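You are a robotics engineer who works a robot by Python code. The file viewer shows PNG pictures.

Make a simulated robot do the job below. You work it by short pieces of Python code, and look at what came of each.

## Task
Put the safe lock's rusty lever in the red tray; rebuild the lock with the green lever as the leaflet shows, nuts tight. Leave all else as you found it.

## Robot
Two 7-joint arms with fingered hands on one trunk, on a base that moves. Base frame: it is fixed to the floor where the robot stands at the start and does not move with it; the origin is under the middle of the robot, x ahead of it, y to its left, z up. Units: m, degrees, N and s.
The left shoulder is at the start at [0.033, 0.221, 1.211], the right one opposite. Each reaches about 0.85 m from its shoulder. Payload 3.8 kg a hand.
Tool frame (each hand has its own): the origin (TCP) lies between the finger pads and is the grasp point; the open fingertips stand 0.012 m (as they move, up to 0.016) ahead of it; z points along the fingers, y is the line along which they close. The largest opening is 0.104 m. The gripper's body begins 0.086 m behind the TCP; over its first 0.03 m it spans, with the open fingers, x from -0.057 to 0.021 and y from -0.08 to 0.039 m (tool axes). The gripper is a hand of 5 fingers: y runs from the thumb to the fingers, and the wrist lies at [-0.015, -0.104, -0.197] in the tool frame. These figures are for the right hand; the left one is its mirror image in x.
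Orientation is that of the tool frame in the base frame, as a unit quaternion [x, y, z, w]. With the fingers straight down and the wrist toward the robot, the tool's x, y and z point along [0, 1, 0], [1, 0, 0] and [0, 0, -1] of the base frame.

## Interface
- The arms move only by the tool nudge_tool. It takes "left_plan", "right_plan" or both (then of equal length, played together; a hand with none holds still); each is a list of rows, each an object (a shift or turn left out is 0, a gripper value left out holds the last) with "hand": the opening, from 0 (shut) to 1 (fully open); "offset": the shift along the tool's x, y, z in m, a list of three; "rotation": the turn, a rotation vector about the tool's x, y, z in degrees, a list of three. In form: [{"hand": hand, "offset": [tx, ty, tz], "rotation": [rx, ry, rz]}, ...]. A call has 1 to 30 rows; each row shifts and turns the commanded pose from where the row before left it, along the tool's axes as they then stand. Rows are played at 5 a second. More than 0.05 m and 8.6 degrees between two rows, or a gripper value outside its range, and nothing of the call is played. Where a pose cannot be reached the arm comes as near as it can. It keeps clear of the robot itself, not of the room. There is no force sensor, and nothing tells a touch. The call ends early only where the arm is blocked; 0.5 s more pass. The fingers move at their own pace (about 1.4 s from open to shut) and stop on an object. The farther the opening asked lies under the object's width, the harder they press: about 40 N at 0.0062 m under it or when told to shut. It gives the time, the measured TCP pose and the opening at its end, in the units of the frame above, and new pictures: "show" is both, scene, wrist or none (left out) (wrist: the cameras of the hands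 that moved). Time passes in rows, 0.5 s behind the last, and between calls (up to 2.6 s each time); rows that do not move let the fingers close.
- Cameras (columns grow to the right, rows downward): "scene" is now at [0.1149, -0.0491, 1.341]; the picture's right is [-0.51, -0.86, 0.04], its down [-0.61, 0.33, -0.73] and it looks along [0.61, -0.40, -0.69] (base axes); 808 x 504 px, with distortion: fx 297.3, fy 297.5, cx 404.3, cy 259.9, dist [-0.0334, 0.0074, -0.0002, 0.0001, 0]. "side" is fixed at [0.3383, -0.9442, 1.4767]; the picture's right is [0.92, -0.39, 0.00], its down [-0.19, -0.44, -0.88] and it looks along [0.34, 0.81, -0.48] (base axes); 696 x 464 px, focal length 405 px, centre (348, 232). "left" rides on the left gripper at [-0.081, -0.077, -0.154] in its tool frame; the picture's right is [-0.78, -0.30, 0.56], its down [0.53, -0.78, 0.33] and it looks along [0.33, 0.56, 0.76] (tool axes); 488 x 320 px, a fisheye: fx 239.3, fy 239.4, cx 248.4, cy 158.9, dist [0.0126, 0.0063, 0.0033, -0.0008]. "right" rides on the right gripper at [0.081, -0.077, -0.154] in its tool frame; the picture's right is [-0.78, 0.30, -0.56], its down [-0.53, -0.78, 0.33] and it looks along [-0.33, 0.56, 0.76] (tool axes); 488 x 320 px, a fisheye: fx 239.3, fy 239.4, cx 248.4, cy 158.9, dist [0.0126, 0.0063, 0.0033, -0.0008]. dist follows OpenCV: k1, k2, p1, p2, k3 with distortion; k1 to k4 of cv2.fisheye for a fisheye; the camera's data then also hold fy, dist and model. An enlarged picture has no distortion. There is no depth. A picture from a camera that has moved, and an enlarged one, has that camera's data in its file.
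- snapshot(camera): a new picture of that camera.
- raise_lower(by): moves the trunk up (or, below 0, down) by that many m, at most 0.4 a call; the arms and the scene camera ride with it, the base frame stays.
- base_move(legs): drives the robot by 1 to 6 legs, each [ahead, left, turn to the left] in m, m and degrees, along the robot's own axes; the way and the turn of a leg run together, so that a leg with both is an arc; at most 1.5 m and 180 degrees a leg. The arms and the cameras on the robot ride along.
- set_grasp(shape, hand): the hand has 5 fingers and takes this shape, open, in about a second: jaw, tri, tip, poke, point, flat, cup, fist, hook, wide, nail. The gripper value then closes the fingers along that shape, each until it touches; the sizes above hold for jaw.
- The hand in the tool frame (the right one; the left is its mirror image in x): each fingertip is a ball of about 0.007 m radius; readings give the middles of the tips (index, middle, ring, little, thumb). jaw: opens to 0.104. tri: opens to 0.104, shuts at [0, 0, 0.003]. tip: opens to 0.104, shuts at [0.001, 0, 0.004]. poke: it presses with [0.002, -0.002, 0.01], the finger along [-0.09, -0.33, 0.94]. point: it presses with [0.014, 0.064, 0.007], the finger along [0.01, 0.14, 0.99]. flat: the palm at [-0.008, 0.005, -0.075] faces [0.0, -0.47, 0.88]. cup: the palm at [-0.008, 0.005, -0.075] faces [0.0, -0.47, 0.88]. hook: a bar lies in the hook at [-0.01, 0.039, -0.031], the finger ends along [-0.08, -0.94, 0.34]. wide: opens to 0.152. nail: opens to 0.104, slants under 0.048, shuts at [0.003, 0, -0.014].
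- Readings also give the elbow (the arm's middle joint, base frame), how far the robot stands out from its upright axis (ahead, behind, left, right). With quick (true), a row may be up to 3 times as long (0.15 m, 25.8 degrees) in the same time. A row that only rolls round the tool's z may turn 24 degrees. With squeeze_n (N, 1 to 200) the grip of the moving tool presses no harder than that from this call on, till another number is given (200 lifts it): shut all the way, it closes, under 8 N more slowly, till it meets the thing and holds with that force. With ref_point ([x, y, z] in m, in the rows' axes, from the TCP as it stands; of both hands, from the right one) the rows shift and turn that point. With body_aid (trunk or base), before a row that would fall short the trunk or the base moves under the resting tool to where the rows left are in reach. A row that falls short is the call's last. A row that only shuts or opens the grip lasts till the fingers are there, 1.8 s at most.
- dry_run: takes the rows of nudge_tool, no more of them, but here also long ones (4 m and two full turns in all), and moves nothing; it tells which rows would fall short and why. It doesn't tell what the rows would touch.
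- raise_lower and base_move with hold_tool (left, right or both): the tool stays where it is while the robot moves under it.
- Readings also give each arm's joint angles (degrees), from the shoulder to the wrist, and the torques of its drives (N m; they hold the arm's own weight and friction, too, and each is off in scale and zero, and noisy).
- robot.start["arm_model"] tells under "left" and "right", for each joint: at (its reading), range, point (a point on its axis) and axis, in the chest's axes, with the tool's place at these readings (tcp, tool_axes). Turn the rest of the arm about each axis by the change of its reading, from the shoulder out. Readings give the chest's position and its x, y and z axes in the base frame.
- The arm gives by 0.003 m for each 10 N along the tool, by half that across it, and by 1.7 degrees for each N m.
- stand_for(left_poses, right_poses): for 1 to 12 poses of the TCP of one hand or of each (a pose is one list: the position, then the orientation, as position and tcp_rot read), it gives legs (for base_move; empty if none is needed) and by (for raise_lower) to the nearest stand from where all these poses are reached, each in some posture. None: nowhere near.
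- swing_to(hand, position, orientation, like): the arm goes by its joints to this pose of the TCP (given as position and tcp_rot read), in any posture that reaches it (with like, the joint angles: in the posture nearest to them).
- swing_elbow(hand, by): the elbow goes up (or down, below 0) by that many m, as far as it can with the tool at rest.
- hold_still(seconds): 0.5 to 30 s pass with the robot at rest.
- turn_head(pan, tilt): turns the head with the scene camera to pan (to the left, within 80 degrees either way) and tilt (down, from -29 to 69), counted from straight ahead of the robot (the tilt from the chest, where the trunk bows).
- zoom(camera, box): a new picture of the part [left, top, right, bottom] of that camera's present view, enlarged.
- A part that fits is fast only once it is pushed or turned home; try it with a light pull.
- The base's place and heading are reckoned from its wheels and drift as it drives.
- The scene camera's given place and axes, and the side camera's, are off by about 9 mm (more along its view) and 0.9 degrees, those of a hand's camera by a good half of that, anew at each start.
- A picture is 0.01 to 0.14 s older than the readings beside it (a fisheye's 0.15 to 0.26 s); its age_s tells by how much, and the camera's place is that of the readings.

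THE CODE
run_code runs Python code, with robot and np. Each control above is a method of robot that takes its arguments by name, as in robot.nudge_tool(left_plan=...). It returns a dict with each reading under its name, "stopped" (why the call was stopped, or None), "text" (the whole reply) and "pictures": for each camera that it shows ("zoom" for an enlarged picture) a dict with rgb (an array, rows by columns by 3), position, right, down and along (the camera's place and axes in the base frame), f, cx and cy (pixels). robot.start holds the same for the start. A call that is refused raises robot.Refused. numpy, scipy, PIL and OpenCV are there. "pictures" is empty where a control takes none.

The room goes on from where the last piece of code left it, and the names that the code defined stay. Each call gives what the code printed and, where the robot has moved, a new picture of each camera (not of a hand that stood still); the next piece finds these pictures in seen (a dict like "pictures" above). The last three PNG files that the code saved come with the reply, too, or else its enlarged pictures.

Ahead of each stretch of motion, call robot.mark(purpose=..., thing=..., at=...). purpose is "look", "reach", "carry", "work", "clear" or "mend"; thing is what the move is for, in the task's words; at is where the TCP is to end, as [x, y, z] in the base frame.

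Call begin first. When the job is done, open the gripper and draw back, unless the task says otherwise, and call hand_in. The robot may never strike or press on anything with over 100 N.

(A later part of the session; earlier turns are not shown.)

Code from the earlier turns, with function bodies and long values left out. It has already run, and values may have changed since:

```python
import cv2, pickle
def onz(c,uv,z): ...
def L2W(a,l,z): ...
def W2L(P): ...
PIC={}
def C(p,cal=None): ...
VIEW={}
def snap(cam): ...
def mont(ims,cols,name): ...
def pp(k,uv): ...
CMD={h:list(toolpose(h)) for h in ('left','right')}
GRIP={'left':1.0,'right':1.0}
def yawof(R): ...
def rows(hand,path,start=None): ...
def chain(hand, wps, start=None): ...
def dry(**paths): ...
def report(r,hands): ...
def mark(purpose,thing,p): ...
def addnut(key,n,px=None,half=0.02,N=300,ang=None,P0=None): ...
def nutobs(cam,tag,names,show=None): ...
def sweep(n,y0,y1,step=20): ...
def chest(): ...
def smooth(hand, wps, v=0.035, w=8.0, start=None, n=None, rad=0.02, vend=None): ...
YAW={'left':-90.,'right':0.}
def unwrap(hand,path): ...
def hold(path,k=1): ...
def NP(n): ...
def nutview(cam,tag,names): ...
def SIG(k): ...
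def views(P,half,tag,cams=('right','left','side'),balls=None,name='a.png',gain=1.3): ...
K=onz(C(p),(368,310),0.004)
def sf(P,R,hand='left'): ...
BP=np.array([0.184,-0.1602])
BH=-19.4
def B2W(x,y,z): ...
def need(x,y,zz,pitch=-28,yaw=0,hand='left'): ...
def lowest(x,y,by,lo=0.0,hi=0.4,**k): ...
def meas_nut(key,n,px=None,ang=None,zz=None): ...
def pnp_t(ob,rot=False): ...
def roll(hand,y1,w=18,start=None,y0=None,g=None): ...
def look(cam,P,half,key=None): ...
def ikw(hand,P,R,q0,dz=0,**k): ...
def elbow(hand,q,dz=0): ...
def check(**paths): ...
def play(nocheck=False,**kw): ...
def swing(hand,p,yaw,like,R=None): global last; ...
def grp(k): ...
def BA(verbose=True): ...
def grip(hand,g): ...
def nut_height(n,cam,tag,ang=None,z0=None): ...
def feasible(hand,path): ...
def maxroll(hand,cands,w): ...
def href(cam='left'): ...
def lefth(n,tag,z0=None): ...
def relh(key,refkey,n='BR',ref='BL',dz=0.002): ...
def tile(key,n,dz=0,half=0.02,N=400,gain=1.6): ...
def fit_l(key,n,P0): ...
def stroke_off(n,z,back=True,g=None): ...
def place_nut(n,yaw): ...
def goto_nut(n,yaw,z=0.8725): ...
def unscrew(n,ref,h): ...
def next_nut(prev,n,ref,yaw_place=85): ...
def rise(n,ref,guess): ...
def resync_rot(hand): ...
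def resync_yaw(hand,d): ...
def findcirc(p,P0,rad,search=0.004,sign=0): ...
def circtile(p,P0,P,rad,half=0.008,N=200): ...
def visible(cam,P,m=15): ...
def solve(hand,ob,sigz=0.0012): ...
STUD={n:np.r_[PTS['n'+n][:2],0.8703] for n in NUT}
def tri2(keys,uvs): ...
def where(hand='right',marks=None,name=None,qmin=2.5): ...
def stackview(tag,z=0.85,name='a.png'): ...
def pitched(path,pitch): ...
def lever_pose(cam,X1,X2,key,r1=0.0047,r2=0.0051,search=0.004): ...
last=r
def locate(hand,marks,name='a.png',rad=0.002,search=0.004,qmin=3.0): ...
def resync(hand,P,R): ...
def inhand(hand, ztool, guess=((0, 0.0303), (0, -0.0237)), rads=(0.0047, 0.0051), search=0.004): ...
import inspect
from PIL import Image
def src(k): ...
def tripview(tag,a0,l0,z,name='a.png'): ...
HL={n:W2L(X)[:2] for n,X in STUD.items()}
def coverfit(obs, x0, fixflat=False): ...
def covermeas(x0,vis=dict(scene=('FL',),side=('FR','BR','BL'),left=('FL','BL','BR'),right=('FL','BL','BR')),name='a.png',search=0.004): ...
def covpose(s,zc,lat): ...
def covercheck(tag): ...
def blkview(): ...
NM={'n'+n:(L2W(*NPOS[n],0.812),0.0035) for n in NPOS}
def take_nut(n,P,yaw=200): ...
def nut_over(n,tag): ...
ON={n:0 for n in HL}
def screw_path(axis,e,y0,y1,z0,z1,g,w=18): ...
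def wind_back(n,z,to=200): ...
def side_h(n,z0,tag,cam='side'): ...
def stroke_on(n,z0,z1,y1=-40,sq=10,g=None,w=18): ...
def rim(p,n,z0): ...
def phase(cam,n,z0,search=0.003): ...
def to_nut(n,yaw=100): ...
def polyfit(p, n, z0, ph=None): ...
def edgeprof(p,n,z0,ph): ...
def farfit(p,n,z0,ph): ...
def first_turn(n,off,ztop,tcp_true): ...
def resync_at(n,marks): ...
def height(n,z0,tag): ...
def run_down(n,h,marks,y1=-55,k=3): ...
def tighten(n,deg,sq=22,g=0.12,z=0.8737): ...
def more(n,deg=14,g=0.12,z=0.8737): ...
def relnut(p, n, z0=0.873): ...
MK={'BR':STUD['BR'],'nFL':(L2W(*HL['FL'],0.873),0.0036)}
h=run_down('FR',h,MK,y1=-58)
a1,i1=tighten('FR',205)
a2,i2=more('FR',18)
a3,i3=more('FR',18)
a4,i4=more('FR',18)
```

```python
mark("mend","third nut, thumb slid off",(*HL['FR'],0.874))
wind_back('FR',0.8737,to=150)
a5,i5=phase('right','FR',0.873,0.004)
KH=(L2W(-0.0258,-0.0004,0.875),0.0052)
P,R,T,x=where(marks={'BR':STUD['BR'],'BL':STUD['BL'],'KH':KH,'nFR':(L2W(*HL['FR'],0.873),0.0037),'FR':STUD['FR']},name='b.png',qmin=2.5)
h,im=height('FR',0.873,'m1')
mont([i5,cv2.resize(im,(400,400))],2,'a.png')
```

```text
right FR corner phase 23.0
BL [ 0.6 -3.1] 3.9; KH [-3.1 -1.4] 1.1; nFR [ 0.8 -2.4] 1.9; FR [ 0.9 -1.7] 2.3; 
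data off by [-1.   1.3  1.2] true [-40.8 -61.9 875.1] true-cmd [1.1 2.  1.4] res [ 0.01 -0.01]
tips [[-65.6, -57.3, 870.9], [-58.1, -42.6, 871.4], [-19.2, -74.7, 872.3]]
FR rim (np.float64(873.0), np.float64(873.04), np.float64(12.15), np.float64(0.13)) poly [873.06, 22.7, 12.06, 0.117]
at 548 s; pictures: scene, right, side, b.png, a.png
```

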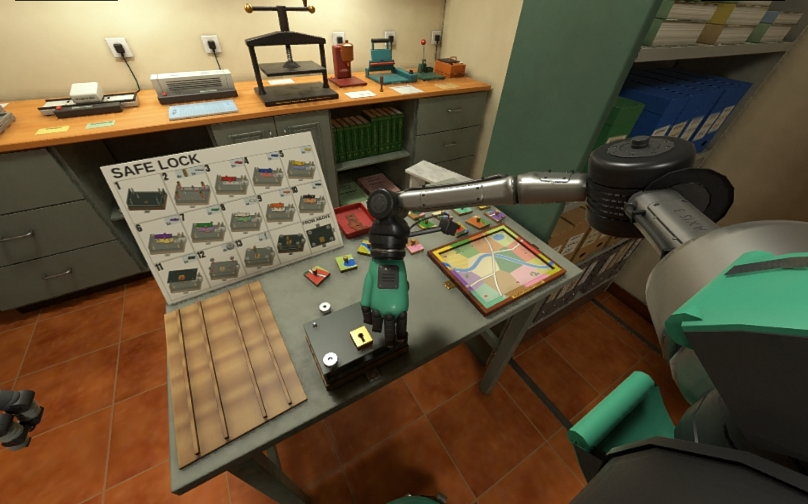

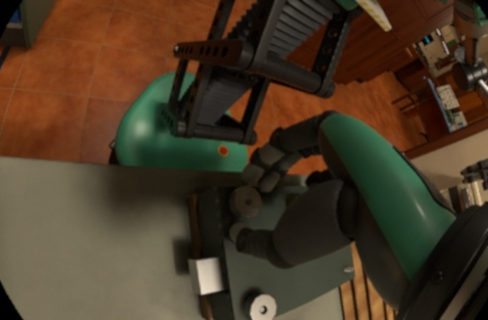

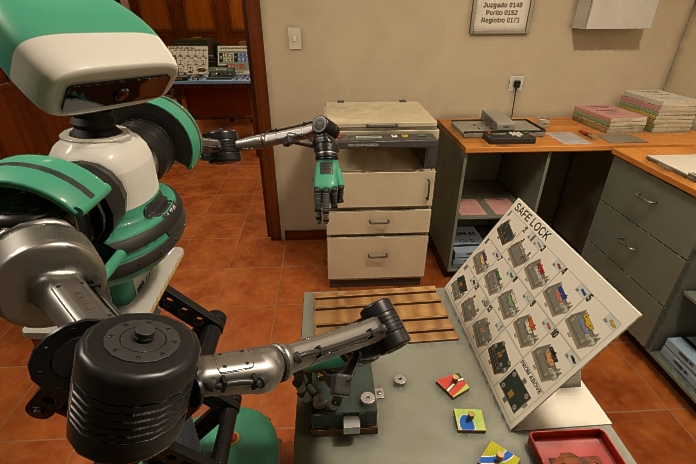

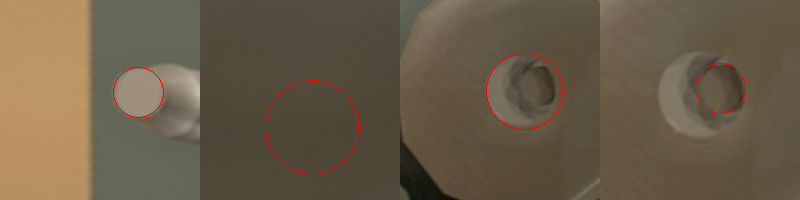

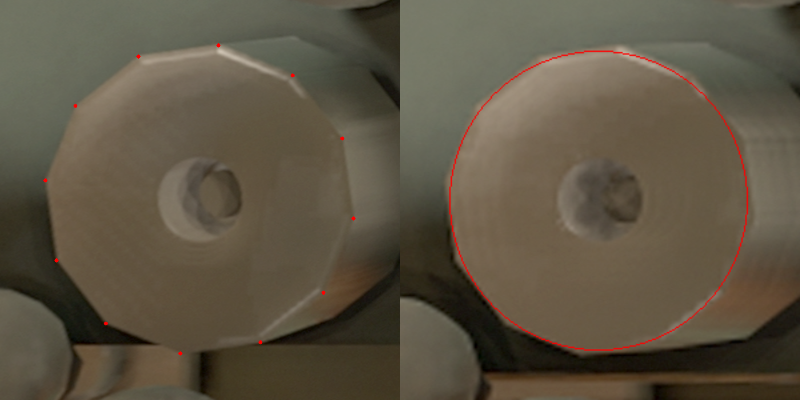

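```python
CMD['right'][0]=P.copy()
mark("work","third nut, tightened",(*HL['FR'],0.873))
a6,i6=tighten('FR',26,z=0.8728); a7,i7=more('FR',24,z=0.8728)
mont([i5,i6,i7],3,'a.png')
```

```text
FR turned 1317 w 0.0115 [[0.0087, 0.0107, 0.0035], [-0.0092, 0.0109, 0.0029]] [-0.0004, -0.0133, 0.0024] [7.48, -1.14, 6.08, 0.01, 0.79, 0.19, 0.13] yaw 0.58
right FR corner phase 18.0
[[0.0101, 0.0131, 0.0037], [-0.0088, 0.0117, 0.0041], [-0.025, -0.0076, -0.0565], [-0.0374, -0.0084, -0.0629], [-0.002, -0.0146, 0.0027]] [4.4, -0.61, 3.35, 0.72, 0.37, -0.36, 0.13]
right FR corner phase 16.0
at 551 s; pictures: scene, right, side, a.png
```

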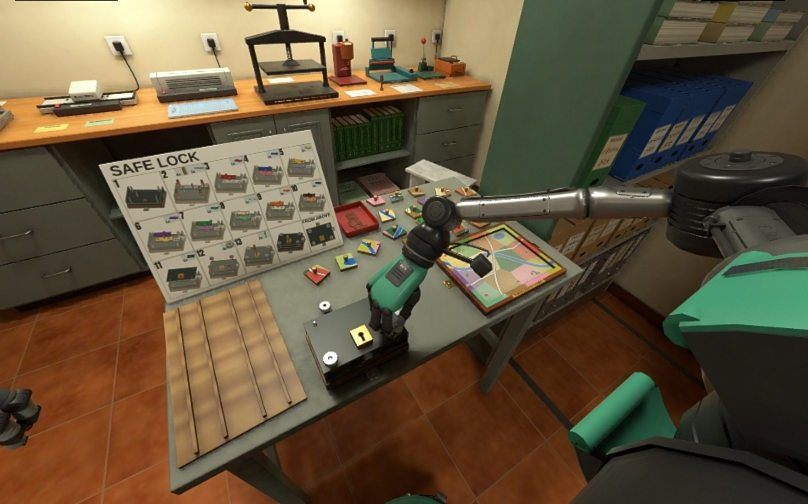

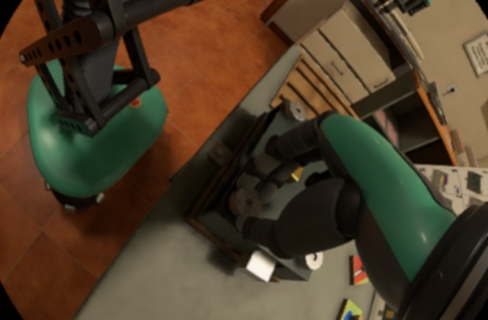

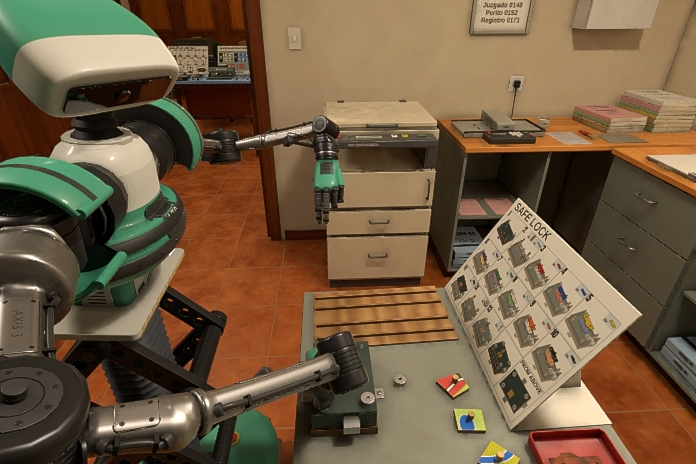

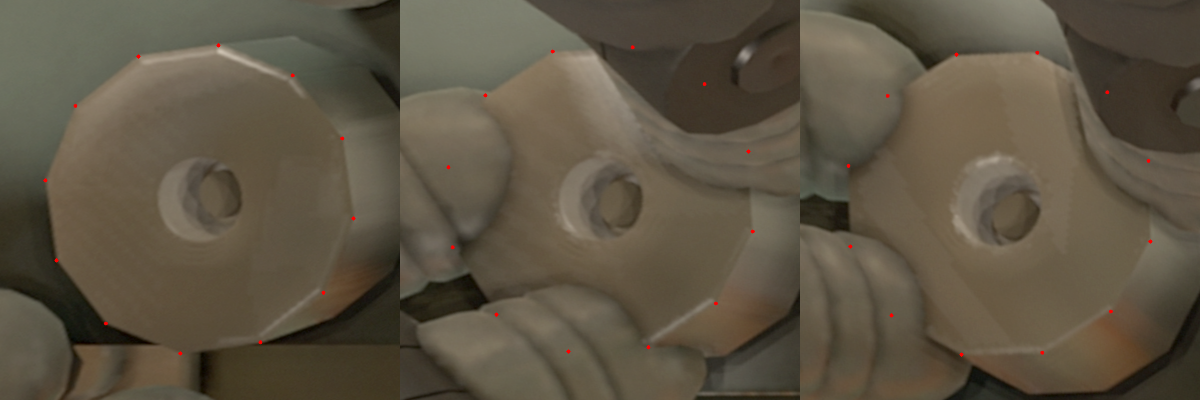

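```python
to_nut('BL')
P,R,T,x=where(marks={'nBL':NM['nBL'],'BL':STUD['BL'],'BR':STUD['BR'],'KH':KH},name='a.png',qmin=3.0)
for cam in ('side','scene'):
    snap(cam)
    for n in ('FR',):
        p=look(cam,L2W(*HL[n],0.873),0.022,cam+'_done3_'+n); print(cam,n,'now',[float(v) for v in polyfit(p,n,0.873)],'old',[float(v) for v in polyfit(PIC[cam+'1_'+n],n,0.873)],relnut(p,n),relnut(PIC[cam+'1_'+n],n))
```

```text
right t 556.0 at [119.4  24.7 822.5] yaw 100.3 err mm [ 1.7 -0.4 -3.5] deg [0.22 0.09 0.3 ] w 0.0371 q [81.5, 29.8, -102.6, 56.5, 131.6, -62.0, -90.1]
nBL [ 1.3 -1.6] 2.4; BL [ 2.3 -2.8] 4.8; BR [ 2.5 -0.5] 4.1; KH [ 3.2 -0.7] 3.5; 
data off by [-2.3  0.5  1.2] true [117.   25.2 823.7] true-cmd [-0.7  0.1 -2.3] res [ 0.5  -0.26  0.05 -0.07 -0.71  0.38]
tips [[104.4, 48.7, 819.7], [121.6, 51.6, 819.5], [122.2, -0.5, 821.0]]
side FR now [872.94, 18.2, 11.84, 0.094] old [872.94, 0.5, 11.85, 0.077] (np.float64(2.63), np.float64(1.97), 872.94) (np.float64(2.57), np.float64(1.99), 872.94)
scene FR now [872.89, 18.9, 11.55, 0.065] old [872.71, 0.4, 11.61, 0.096] (np.float64(2.53), np.float64(1.96), 872.89) (np.float64(2.55), np.float64(1.98), 872.71)
at 556 s; pictures: scene, right, side, a.png
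```

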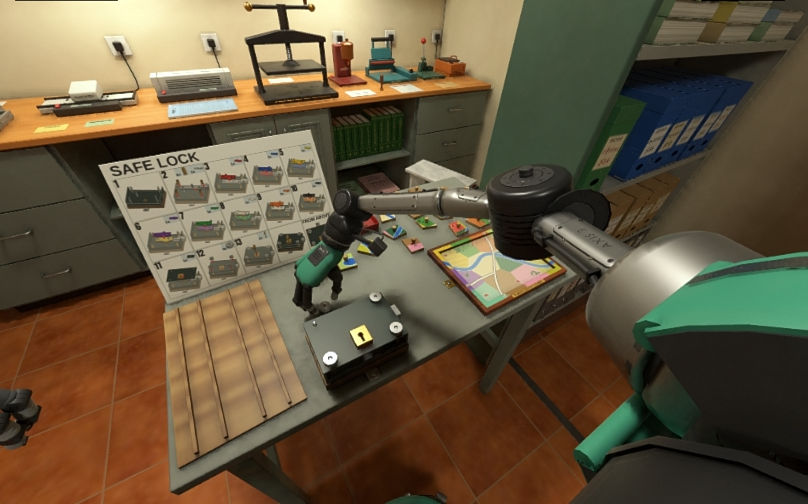

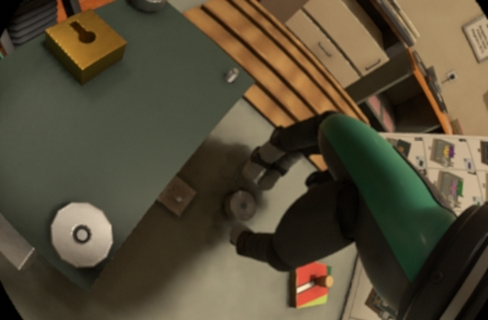

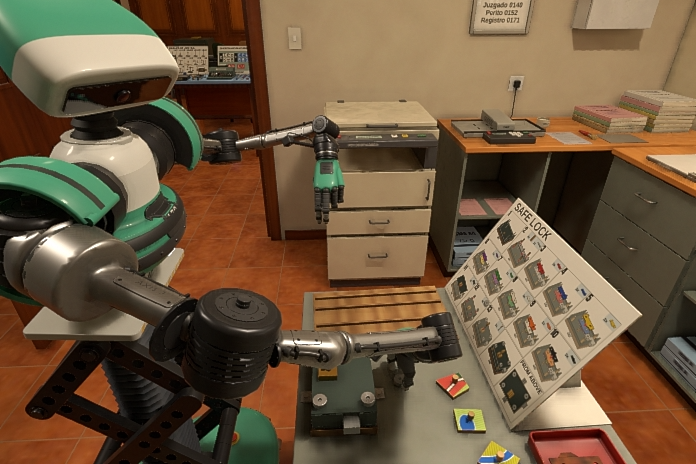

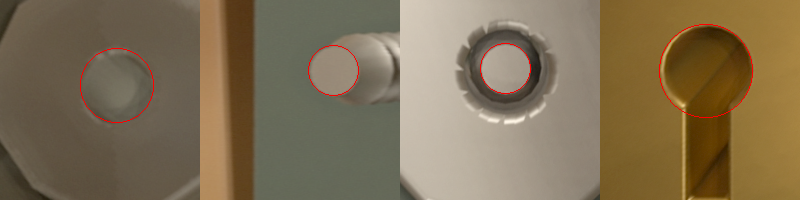

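```python
take_nut('BL',P)
P,R=nut_over('BL','nb4')
```

```text
0.0215 [[0.0089, 0.0163, 0.0029], [-0.0091, 0.016, 0.0028], [-0.0256, -0.0074, -0.0598], [-0.0352, -0.0092, -0.0664], [0.0001, -0.0157, 0.0011]]
right t 562.0 at [ 44.7  63.2 888. ] yaw -159.8 err mm [ 2.7 -0.7  0.5] deg [0.12 0.1  0.17] w 0.0197 q [90.9, 9.8, -108.7, 57.0, 114.2, -105.4, -153.7]
[[0.0095, 0.0158, 0.0049], [-0.0091, 0.016, 0.0028], [-0.0261, -0.0041, -0.0653], [-0.037, -0.006, -0.0707], [0.0001, -0.0157, 0.0011]]
FL [3.5 2. ] 2.1; BR [3.3 0.9] 3.1; FR [-0.5 -0.9] 2.1; 
data off by [-2.9 -0.5  0.8] true [ 41.8  62.7 888.8] true-cmd [-0.2 -1.2  1.3] res [ 0.01 -0.01]
tips [[30.3, 48.4, 883.9], [23.7, 65.8, 886.1], [56.6, 68.1, 887.7]]
right nut - stud [ 0.1 -2.  17.7] 2.6
scene nut - stud [-0.5 -4.1 17.7] 1.6
side nut - stud [-0.2 -2.1 17.7] 2.9
left nut - stud [-0.6  2.8 17.7] 2.7
at 562 s; pictures: scene, right, side, a.png, b.png, c.png
```

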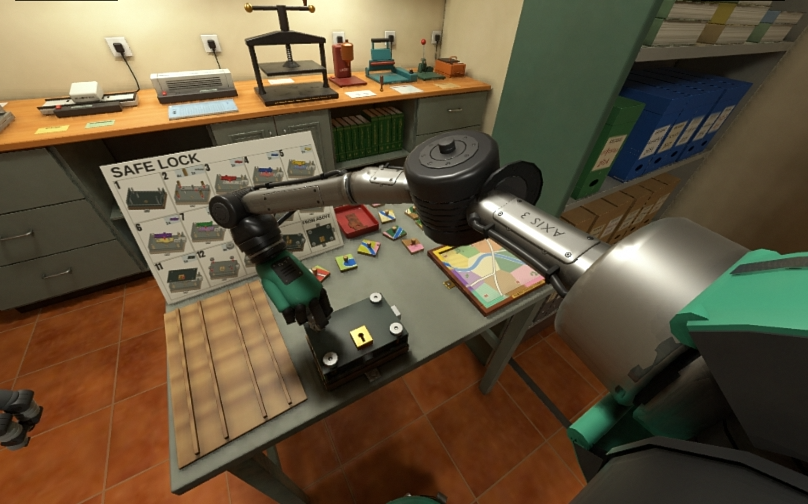

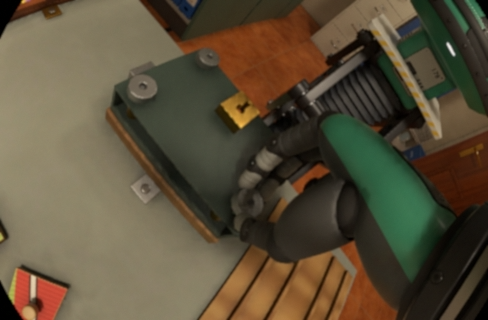

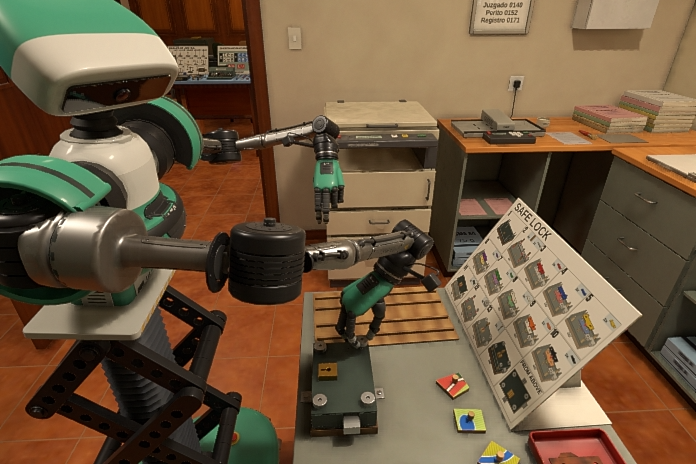

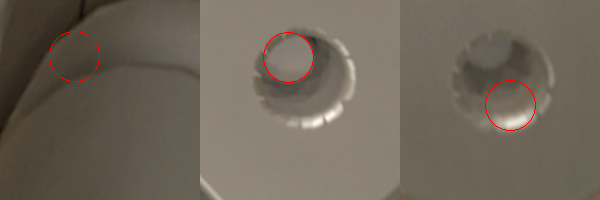

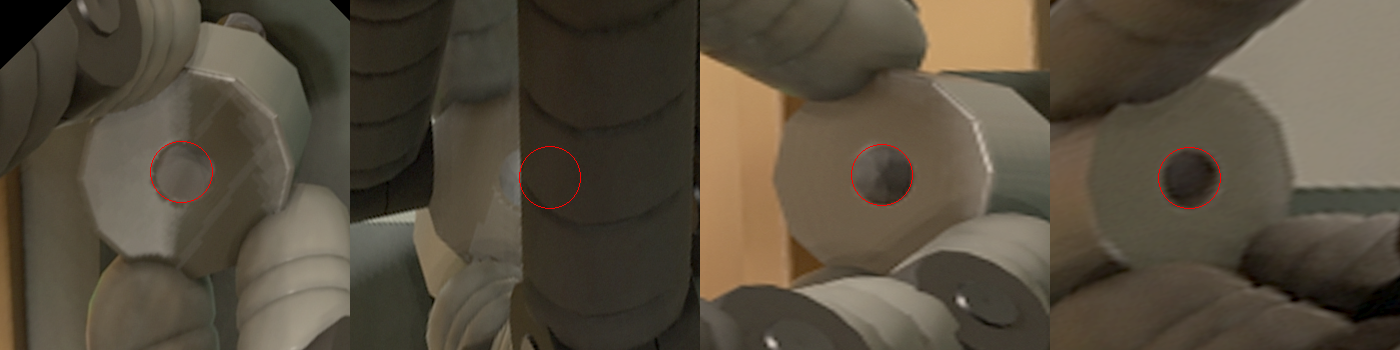

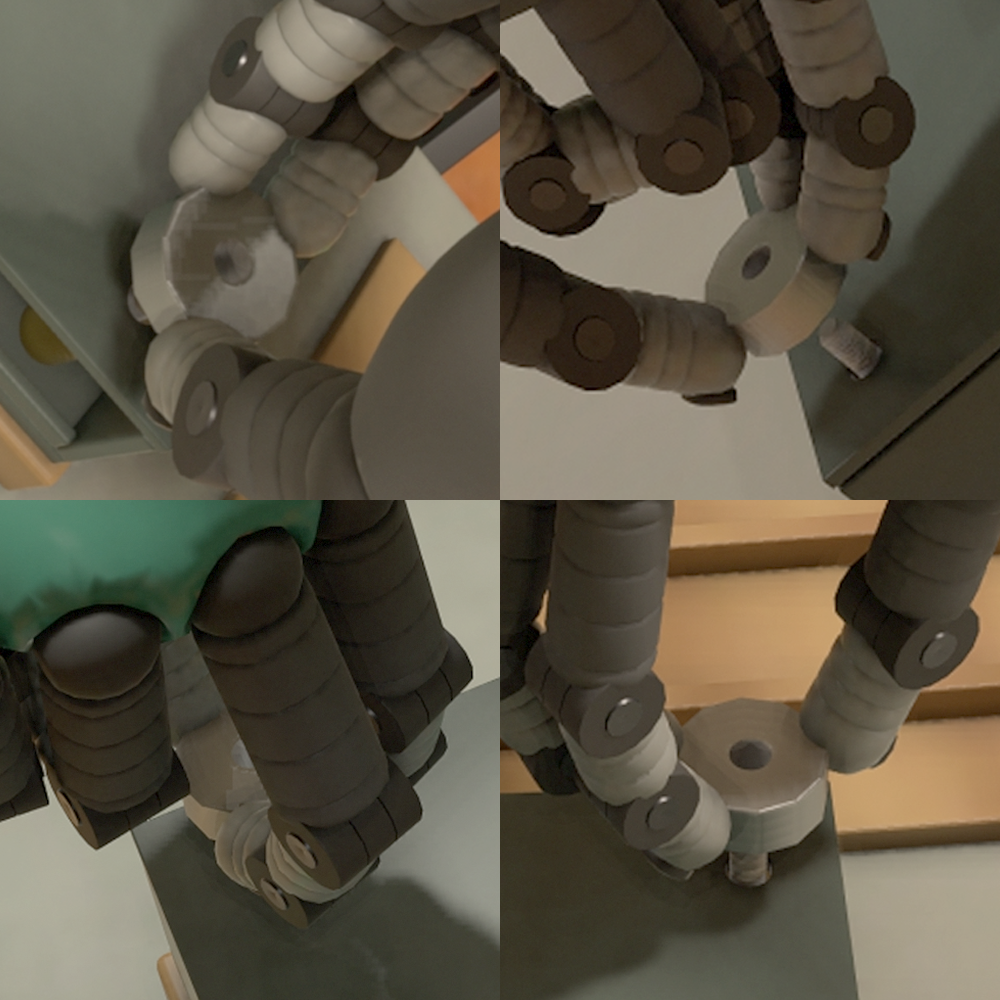

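```python
z=first_turn('BL',np.array([-0.0002,-0.0021]),0.888,P)
wind_back('BL',z-0.0005)
MK={'BR':STUD['BR'],'KH':KH}
P,R,T,x=where(marks=MK,name='b.png',qmin=2.5)
h,im=height('BL',0.8753,'on1'); mont([im],1,'a.png')
```

```text
set [[0.0095, 0.0158, 0.0049], [-0.0091, 0.016, 0.0028], [-0.0261, -0.0041, -0.0653], [-0.037, -0.006, -0.0707], [0.0001, -0.0157, 0.0011]] [11.15, -1.19, 4.67, -0.93, 0.17, -0.09, 0.04]
right t 566.9 at [ 40.6  64.1 874.5] yaw -57.8 err mm [-0.5  0.3 -1.2] deg [ 0.34 -0.11  0.2 ] w 0.0187 q [85.6, 23.2, -102.8, 99.7, 53.9, -102.8, 137.4]
[[0.0073, 0.0147, 0.0043], [-0.008, 0.0141, 0.0031], [-0.0241, -0.0037, -0.0653], [-0.037, -0.006, -0.0707], [0.0002, -0.0167, 0.0022]] [9.15, -0.5, 6.52, 0.12, -0.64, 0.01, 0.14]
BR [ 0.4 -0.5] 3.4; KH [0.8 0.5] 3.1; 
data off by [-0.9 -0.  -0.6] true [ 41.6  65.3 873.7] true-cmd [-0.4  1.4 -1.5] res [-0.01  0.23  0.01 -0.75]
tips [[21.7, 49.5, 869.8], [17.7, 65.9, 869.7], [63.6, 73.4, 870.2]]
BL rim (np.float64(875.3), np.float64(875.3), np.float64(12.16), np.float64(0.11)) poly [875.27, 22.4, 12.05, 0.107]
at 571 s; pictures: scene, right, side, b.png, a.png
```

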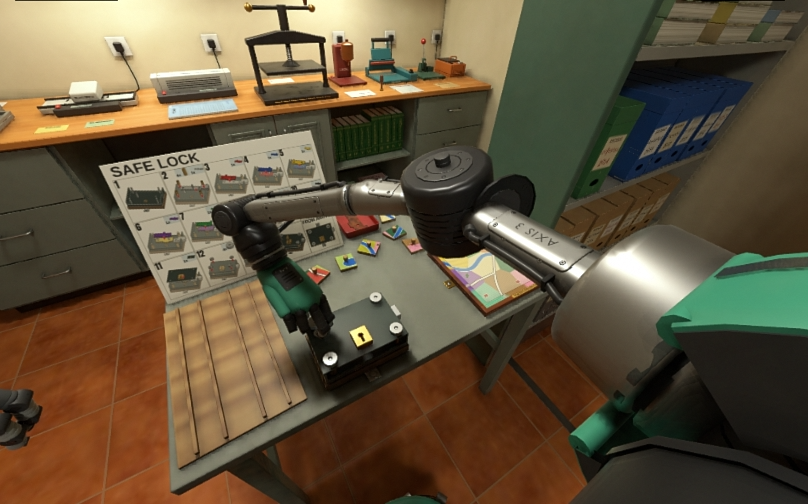

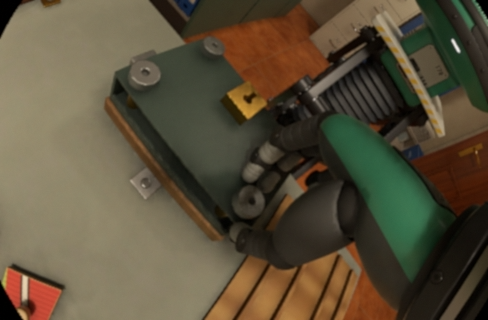

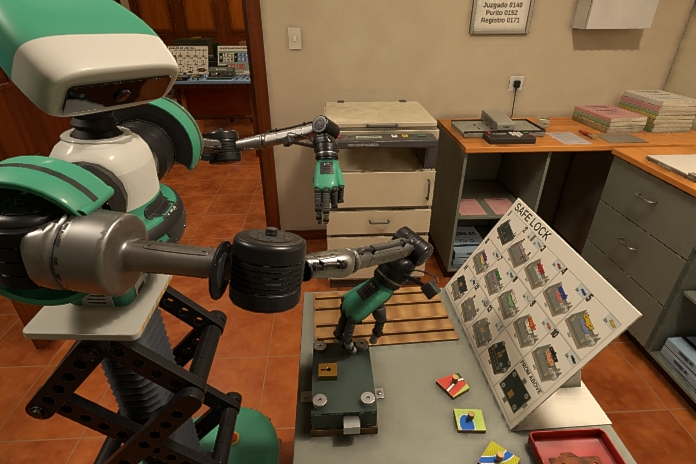

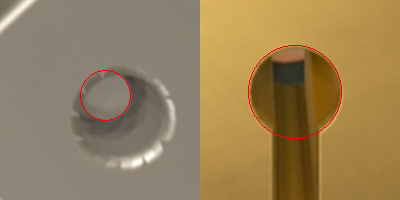

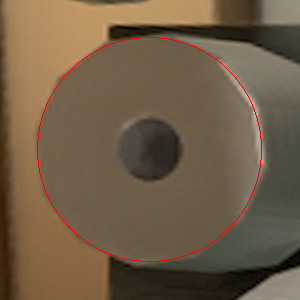

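```python
CMD['right'][0]=0.5*(P+CMD['right'][0]); ims=[]
for i in range(3):
    z0=max(h+0.0002,0.8735); z1=max(h-0.0005,0.8735)
    r=stroke_on('BL',z0,z1,y1=-62); wind_back('BL',z1)
    h,im=height('BL',h-0.0007,f'on{i+2}'); ims.append(im)
    P,R,T,x=where(marks={'BR':STUD['BR'],'nBL':(L2W(*HL['BL'],h),0.0037),'nBR':(L2W(*HL['BR'],0.873),0.0038)},name='b.png',qmin=2.0)
    if np.linalg.norm(P-CMD['right'][0])<0.005: CMD['right'][0]=0.3*CMD['right'][0]+0.7*P
mont(ims,3,'a.png')
```

```text
BL turned 520 w 0.0176 [[0.0077, 0.0148, 0.0043], [-0.0084, 0.0153, 0.003]] [-0.0009, -0.0168, 0.0029] [12.31, -1.26, 8.55, -0.25, -2.16, 0.15, 0.37] yaw 0.59
BL rim (np.float64(874.67), np.float64(874.62), np.float64(12.15), np.float64(0.13)) poly [874.58, 7.8, 12.04, 0.083]
BR [ 2.6 -1.6] 3.6; nBL [ 1.3 -2.7] 3.1; nBR [ 2.6 -1.4] 3.9; 
data off by [-1.4  2.4  1.5] true [ 42.2  65.7 875.7] true-cmd [0.2 1.8 0.9] res [ 0.28 -0.   -0.78  0.62  0.02 -0.22]
tips [[23.3, 50.4, 871.4], [16.9, 64.8, 871.4], [66.3, 74.2, 872.3]]
BL turned 782 w 0.0169 [[0.0093, 0.0133, 0.0028], [-0.0092, 0.0151, 0.0036]] [0.0001, -0.0166, 0.0033] [10.37, 1.53, 6.41, 0.22, -0.86, -1.22, 0.17] yaw -0.33
BL rim (np.float64(873.93), np.float64(873.85), np.float64(12.19), np.float64(0.12)) poly [873.84, 23.2, 12.09, 0.087]
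BR [ 3.5 -1.1] 3.6; nBL [ 2.1 -1.7] 2.7; nBR [ 3.4 -0.9] 3.8; 
data off by [-2.3  1.7  1.5] true [ 41.3  63.3 876. ] true-cmd [-0.7 -0.6  2. ] res [ 0.33 -0.01 -1.08  0.36  0.01 -0.2 ]
tips [[21.4, 46.8, 871.7], [15.4, 63.3, 872.1], [65.6, 70.5, 872.9]]
BL turned 1044 w 0.0181 [[0.0093, 0.0136, 0.0044], [-0.009, 0.0161, 0.0032]] [-0.0009, -0.0168, 0.0035] [10.33, 0.23, 6.55, 0.31, -0.95, -1.1, 0.19] yaw -0.21
BL rim (np.float64(873.24), np.float64(873.2), np.float64(12.15), np.float64(0.13)) poly [873.15, 7.1, 12.06, 0.086]
BR [ 3.8 -1.5] 3.7; nBL [ 2.2 -1.6] 2.7; nBR [ 3.7 -1.3] 3.8; 
data off by [-2.8  2.   1.1] true [ 41.6  64.9 874.1] true-cmd [-0.3  1.   0.6] res [ 0.28 -0.01 -1.32  0.29  0.02 -0.16]
tips [[22.7, 48.9, 870.5], [16.4, 65.6, 870.1], [64.7, 72.8, 870.9]]
at 599 s; pictures: scene, side, b.png, a.png
```

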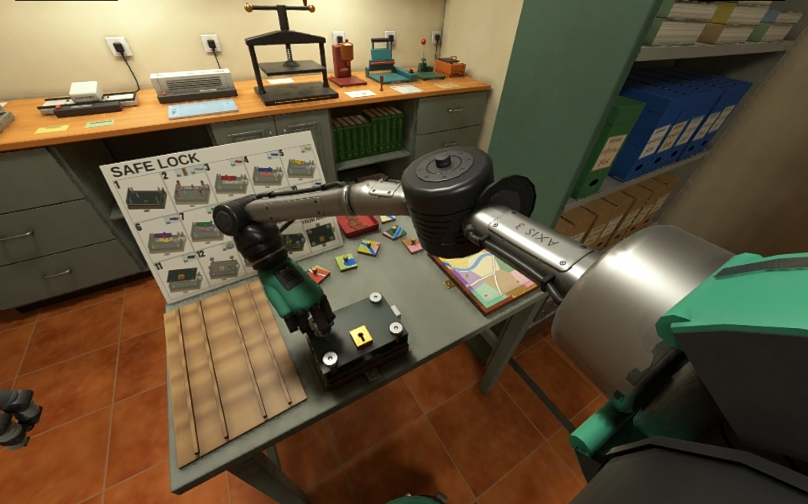

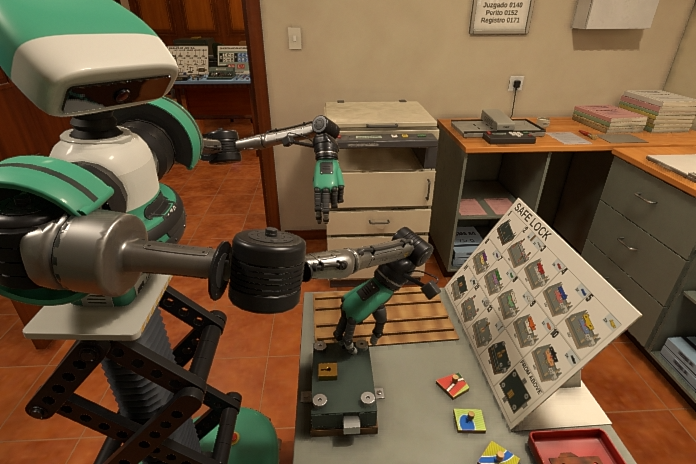

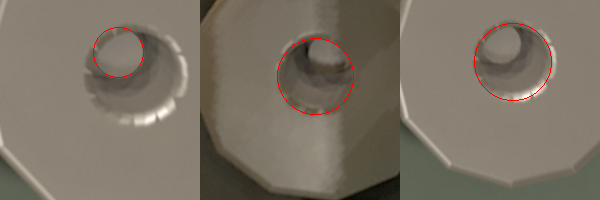

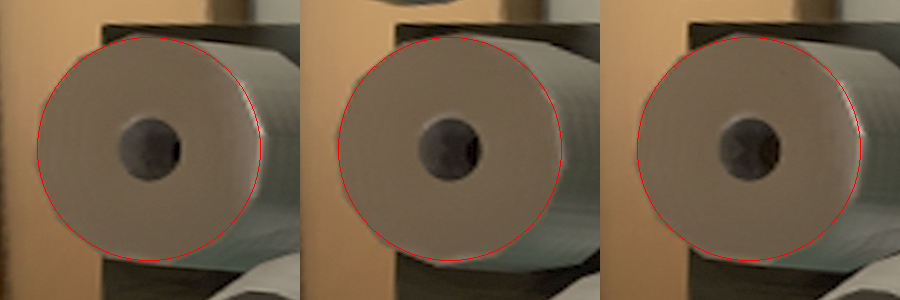

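```python
a1,i1=tighten('BL',150,sq=20,z=0.8732); a2,i2=more('BL',20,z=0.8732)
mont([i1,i2],2,'a.png')
```

```text
BL turned 1194 w 0.0124 [[0.0095, 0.0122, 0.0042], [-0.0083, 0.0138, 0.0037]] [-0.0005, -0.0148, 0.0031] [8.52, -0.62, 6.07, 0.45, 0.03, 0.87, 0.09] yaw -0.07
right BL corner phase 24.0
[[0.0091, 0.0112, 0.0036], [-0.0083, 0.0138, 0.0037], [-0.0247, -0.0065, -0.0573], [-0.0365, -0.0086, -0.0633], [-0.0024, -0.0153, 0.0023]] [7.29, -1.6, 5.4, 0.91, 0.07, 0.72, 0.09]
right BL corner phase 19.0
at 604 s; pictures: scene, right, side, a.png
```

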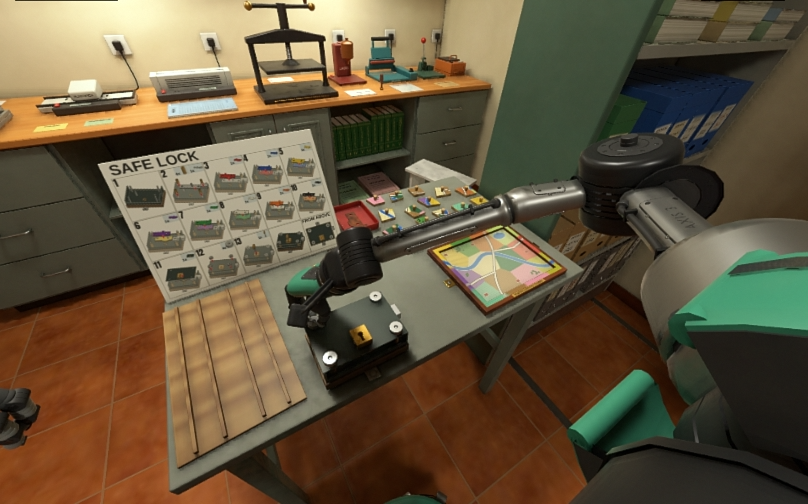

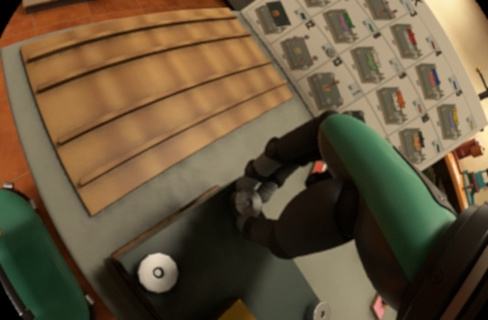

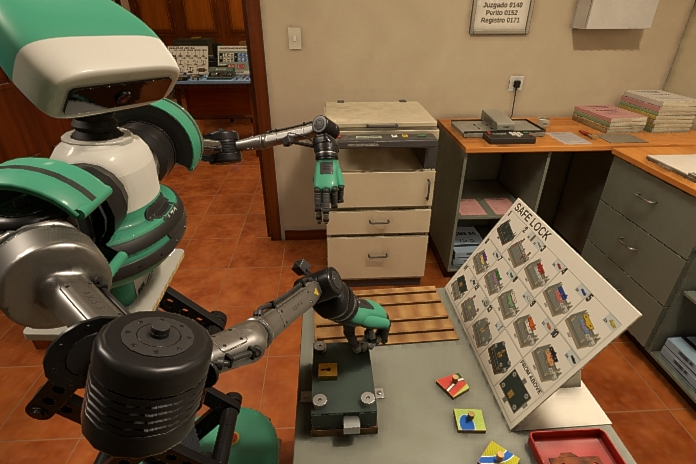

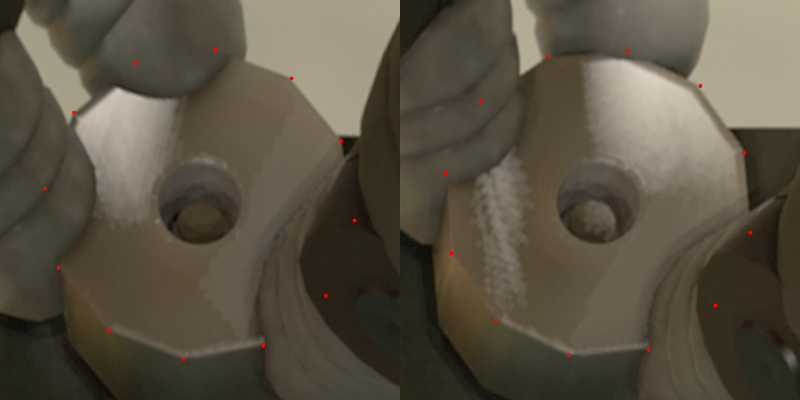

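```python
print(last['time'],W2L(CMD['right'][0]),YAW,GRIP,ON)
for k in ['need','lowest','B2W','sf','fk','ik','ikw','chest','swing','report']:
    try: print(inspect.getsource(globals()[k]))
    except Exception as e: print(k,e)
print(K,BP,BH)
print(last['text'])
```

```text
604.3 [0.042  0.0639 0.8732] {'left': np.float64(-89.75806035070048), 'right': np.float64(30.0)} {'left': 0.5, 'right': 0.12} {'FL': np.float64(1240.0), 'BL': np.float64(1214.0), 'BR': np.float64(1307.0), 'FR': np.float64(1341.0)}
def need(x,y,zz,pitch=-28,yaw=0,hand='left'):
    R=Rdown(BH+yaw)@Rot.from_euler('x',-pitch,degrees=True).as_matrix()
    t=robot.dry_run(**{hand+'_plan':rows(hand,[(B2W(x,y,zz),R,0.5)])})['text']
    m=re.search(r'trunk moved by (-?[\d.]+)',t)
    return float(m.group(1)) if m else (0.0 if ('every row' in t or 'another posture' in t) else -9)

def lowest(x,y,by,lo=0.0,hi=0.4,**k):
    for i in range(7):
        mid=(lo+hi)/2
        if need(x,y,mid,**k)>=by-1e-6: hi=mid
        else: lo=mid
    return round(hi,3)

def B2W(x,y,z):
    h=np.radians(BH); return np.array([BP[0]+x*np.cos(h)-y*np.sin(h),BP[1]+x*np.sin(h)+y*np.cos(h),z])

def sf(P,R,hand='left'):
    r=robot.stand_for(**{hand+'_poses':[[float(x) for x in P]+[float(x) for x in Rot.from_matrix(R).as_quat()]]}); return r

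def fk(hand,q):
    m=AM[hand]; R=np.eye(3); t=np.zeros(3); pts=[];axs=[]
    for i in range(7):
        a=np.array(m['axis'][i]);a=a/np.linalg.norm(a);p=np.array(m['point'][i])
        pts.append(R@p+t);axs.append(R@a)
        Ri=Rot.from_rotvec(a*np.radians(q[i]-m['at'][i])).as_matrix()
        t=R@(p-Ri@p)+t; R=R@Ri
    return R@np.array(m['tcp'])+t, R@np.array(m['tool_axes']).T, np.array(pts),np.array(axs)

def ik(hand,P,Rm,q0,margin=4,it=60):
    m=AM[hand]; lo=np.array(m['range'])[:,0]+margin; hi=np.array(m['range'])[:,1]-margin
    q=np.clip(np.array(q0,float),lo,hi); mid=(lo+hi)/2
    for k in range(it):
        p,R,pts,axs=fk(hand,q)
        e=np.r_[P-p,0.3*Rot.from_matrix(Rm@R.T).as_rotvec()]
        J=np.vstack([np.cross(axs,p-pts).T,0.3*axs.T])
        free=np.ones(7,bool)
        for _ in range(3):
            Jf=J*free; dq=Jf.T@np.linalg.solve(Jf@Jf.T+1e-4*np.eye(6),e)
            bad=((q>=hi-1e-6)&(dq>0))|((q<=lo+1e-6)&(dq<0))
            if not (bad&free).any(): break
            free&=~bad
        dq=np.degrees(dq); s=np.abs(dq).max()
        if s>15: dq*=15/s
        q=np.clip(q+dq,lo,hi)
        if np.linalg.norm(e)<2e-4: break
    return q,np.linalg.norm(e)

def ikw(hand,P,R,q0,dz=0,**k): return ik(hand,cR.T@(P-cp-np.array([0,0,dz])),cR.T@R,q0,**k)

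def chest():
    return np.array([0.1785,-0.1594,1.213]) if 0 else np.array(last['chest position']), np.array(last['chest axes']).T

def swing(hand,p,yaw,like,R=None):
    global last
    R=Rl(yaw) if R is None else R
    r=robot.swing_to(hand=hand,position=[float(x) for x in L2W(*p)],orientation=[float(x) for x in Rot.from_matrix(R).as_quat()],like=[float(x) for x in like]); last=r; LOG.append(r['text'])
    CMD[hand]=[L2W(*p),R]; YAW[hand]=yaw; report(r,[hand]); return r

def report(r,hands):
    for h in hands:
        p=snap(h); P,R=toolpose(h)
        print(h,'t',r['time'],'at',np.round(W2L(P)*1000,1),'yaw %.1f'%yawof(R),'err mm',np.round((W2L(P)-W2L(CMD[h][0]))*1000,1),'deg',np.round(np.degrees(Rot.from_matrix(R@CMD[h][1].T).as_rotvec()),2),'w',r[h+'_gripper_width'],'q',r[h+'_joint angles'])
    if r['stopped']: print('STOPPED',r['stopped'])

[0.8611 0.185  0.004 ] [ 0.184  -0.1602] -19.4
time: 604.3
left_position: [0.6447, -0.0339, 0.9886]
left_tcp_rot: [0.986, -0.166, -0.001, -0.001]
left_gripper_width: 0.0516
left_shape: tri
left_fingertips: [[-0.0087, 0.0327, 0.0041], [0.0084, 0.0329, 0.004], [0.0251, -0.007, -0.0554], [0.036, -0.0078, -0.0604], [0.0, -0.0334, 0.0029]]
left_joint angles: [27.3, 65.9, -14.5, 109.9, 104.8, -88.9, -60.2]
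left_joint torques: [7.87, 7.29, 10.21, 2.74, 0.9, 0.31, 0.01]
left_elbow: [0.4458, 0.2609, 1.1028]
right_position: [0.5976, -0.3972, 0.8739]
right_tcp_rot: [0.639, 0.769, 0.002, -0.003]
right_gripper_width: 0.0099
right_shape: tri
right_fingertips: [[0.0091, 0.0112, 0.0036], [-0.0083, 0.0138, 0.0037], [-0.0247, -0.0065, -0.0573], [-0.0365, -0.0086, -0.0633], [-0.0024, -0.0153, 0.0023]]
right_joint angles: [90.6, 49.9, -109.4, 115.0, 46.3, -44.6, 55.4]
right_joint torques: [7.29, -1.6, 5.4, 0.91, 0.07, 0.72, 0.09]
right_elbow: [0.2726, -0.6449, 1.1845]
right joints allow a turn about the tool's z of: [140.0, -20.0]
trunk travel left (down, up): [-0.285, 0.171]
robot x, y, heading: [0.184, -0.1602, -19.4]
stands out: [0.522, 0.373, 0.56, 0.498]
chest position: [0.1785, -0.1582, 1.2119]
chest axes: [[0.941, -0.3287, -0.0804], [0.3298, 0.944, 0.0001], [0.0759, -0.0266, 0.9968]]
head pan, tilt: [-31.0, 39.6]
at 604 s; pictures: none, as the robot has not moved
```

```python
print([k for k in robot.start.keys()])
snap('side'); snap('scene')
cs=C(VIEW['side']); cc=C(VIEW['scene'])
for nm,uv in dict(copierL=(329,286),copierR=(421,284),counter1=(450,275),counter2=(592,353),counter3=(640,388),door=(280,238)).items(): print(nm,np.round(W2L(onz(cs,uv,0.0)),3))
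for nm,uv in dict(c1=(5,310),c2=(150,272),legFR=(485,392),rail1=(510,362),rail2=(570,430)).items(): print(nm,np.round(W2L(onz(cc,uv,0.0)),3))
for nm,uv in dict(tabFL=(173,493),tabBL=(163,305),tabFR=(583,272)).items(): print(nm,np.round(W2L(onz(cc,uv,0.8)),3))
for nm,uv in dict(tabFL=(304,292),tabBL=(445,288)).items(): print(nm,np.round(W2L(onz(cs,uv,0.8)),3))
print('robot',np.round(W2L([0.184,-0.1602,0]),3))
print([ (k,v['cam'],v.get('t')) for k,v in PIC.items() if 'floor' in k or 'room' in k or k.startswith('key')])
ims=[]
for k in ('floor3','room1'): Image.fromarray(PIC[k]['rgb']).save(k+'.png')
Image.fromarray(PIC['key1_scene']['rgb']).save('k.png')
```

```text
['stopped', 'text', 'time', 'left_position', 'left_tcp_rot', 'left_gripper_width', 'left_shape', 'left_fingertips', 'left_joint angles', 'left_joint torques', 'left_elbow', 'right_position', 'right_tcp_rot', 'right_gripper_width', 'right_shape', 'right_fingertips', 'right_joint angles', 'right_joint torques', 'right_elbow', 'trunk travel left (down, up)', 'robot x, y, heading', 'stands out', 'chest position', 'chest axes', 'head pan, tilt', 'pictures', 'arm_model']
copierL [-0.026  1.412  0.   ]
copierR [0.526 1.402 0.   ]
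counter1 [0.726 1.484 0.   ]
counter2 [1.236 0.813 0.   ]
counter3 [1.329 0.604 0.   ]
door [-0.37   1.996  0.   ]
c1 [1.538 1.413 0.   ]
c2 [1.509 0.754 0.   ]
legFR [-0.044 -0.555  0.   ]
rail1 [ 0.007 -0.764  0.   ]
rail2 [-0.351 -0.763  0.   ]
tabFL [-0.093  0.329  0.8  ]
tabBL [0.294 0.337 0.8  ]
tabFR [-0.093 -0.61   0.8  ]
tabFL [-0.089  0.333  0.8  ]
tabBL [0.292 0.33  0.8  ]
robot [-0.424  0.147  0.   ]
[('key1_scene', 'scene', None), ('key1_side', 'side', None), ('key1_left', 'left', None), ('key1_right', 'right', None), ('keyheld0_left', 'left', None), ('keyheld0_side', 'side', None), ('keyheld0_scene', 'scene', None), ('keyheld1_side', 'side', None), ('keyheld1_scene', 'scene', None), ('key3_left', 'left', None), ('key3_right', 'right', None), ('key3b_left', 'left', None), ('key4_left', 'left', None), ('key4_scene', 'scene', None), ('key4_side', 'side', None), ('key5_left', 'left', None), ('key5_scene', 'scene', None), ('key5_side', 'side', None), ('key6_left', 'left', None), ('key6_scene', 'scene', None), ('key6_side', 'side', None), ('key7_left', 'left', None), ('key7_scene', 'scene', None), ('key7_side', 'side', None), ('floor1', 'left', None), ('floor2', 'left', 33.1), ('floor3', 'left', 257.5), ('room1', 'scene', 257.5), ('floor4', 'scene', 306.4)]
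at 604 s; pictures: floor3.png, room1.png, k.png
```

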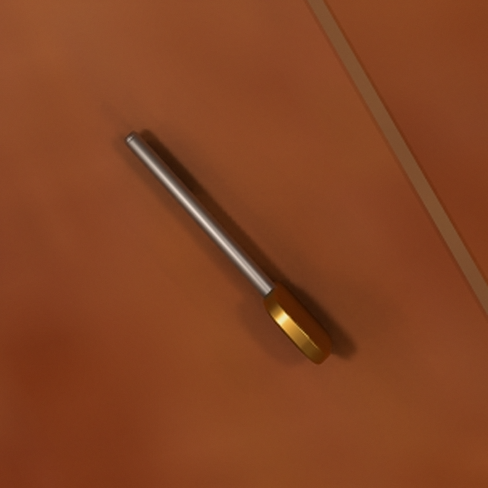

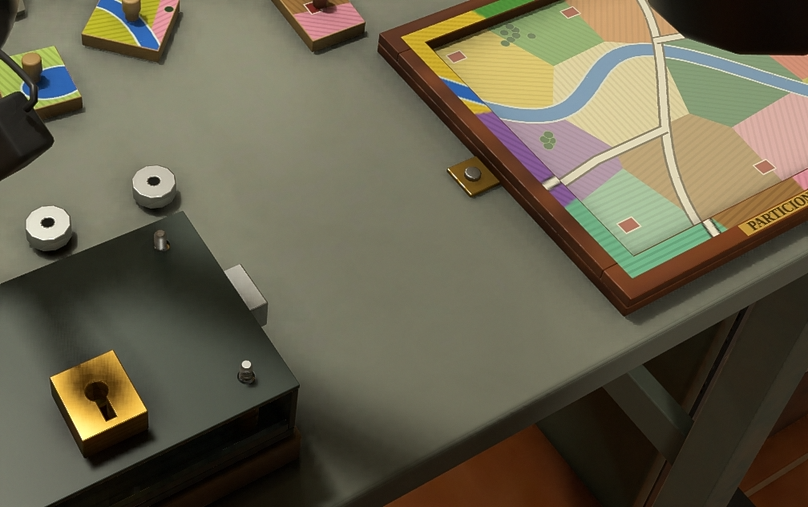

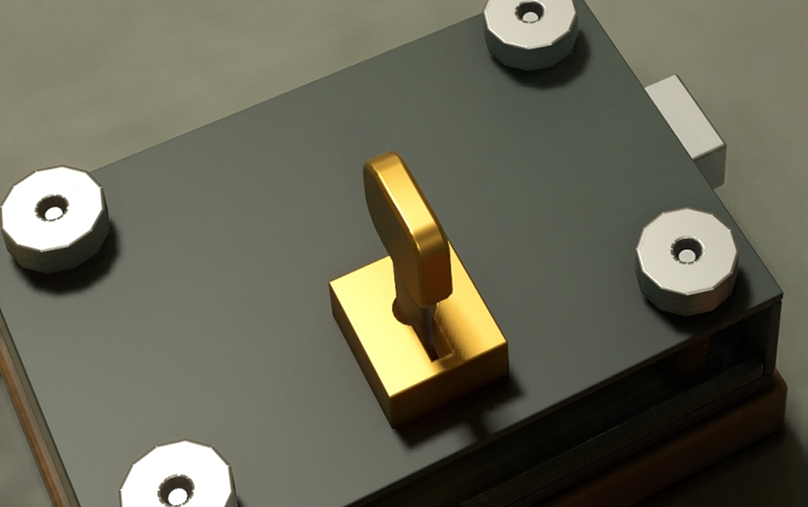

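```python
mark("clear","last nut, now tight",(-0.16,-0.15,0.98))
play(quiet=True,right=grip('right',0.34),squeeze_n=10)
a,l,z=W2L(CMD['right'][0])
p=smooth('right',[((a,l,0.93),None,None,0.02),((-0.15,-0.15,0.98),10,0.4)])
r=play(right=p)
for cam in ('side','scene'):
    snap(cam)
    for n in ('BL','FL','BR','FR'):
        p=look(cam,L2W(*HL[n],0.873),0.022,cam+'_done4_'+n); print(cam,n,'now',[float(v) for v in relnut(p,n)],'old',[float(v) for v in relnut(PIC[cam+'1_'+n],n)],polyfit(p,n,0.873)[1])
z1=look('scene',L2W(0,0,0.86),0.1,'lock_closed'); Image.fromarray((255*(z1['rgb']/255.)**0.8).astype(np.uint8)).save('a.png')
VIEW_HOME=dict(scene=VIEW['scene'],side=VIEW['side'])
robot.mark(purpose="look",thing="the fallen key and the floor on the way to it",at=[float(v) for v in CMD['right'][0]])
r=robot.turn_head(pan=55,tilt=45); last=r; snap('scene'); Image.fromarray(VIEW['scene']['rgb']).resize((1616,1008)).save('s.png')
zk=look('scene',L2W(0.104,0.69,0.015),0.09,'floor5'); Image.fromarray(zk['rgb']).save('b.png')
```

```text
Traceback (most recent call last):
  File "code150", line 6, in <module>
    r=play(right=p)
  File "code45", line 11, in play
    if not nocheck: check(**{h:p+[p[-1]]*(n-len(p)) for h,p in ps.items()})
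                    ~~~~~^^^^^^^^^^^^^^^^^^^^^^^^^^^^^^^^^^^^^^^^^^^^^^^^^^
  File "code45", line 7, in check
    if 'every row is in reach' not in t: raise RuntimeError(t)
                                         ^^^^^^^^^^^^^^^^^^^^^
RuntimeError: right hand would fall short: row 9, 10, 11, 12, 13 (row 9: joint 4 at its end (1 is at the shoulder); short by 0.031 m and 2.0 degrees; the last pose is in reach with the trunk moved by 0.15 m; with body_aid the robot looks for a place from which the rows are in reach)
at 606 s; pictures: scene, right, side
```

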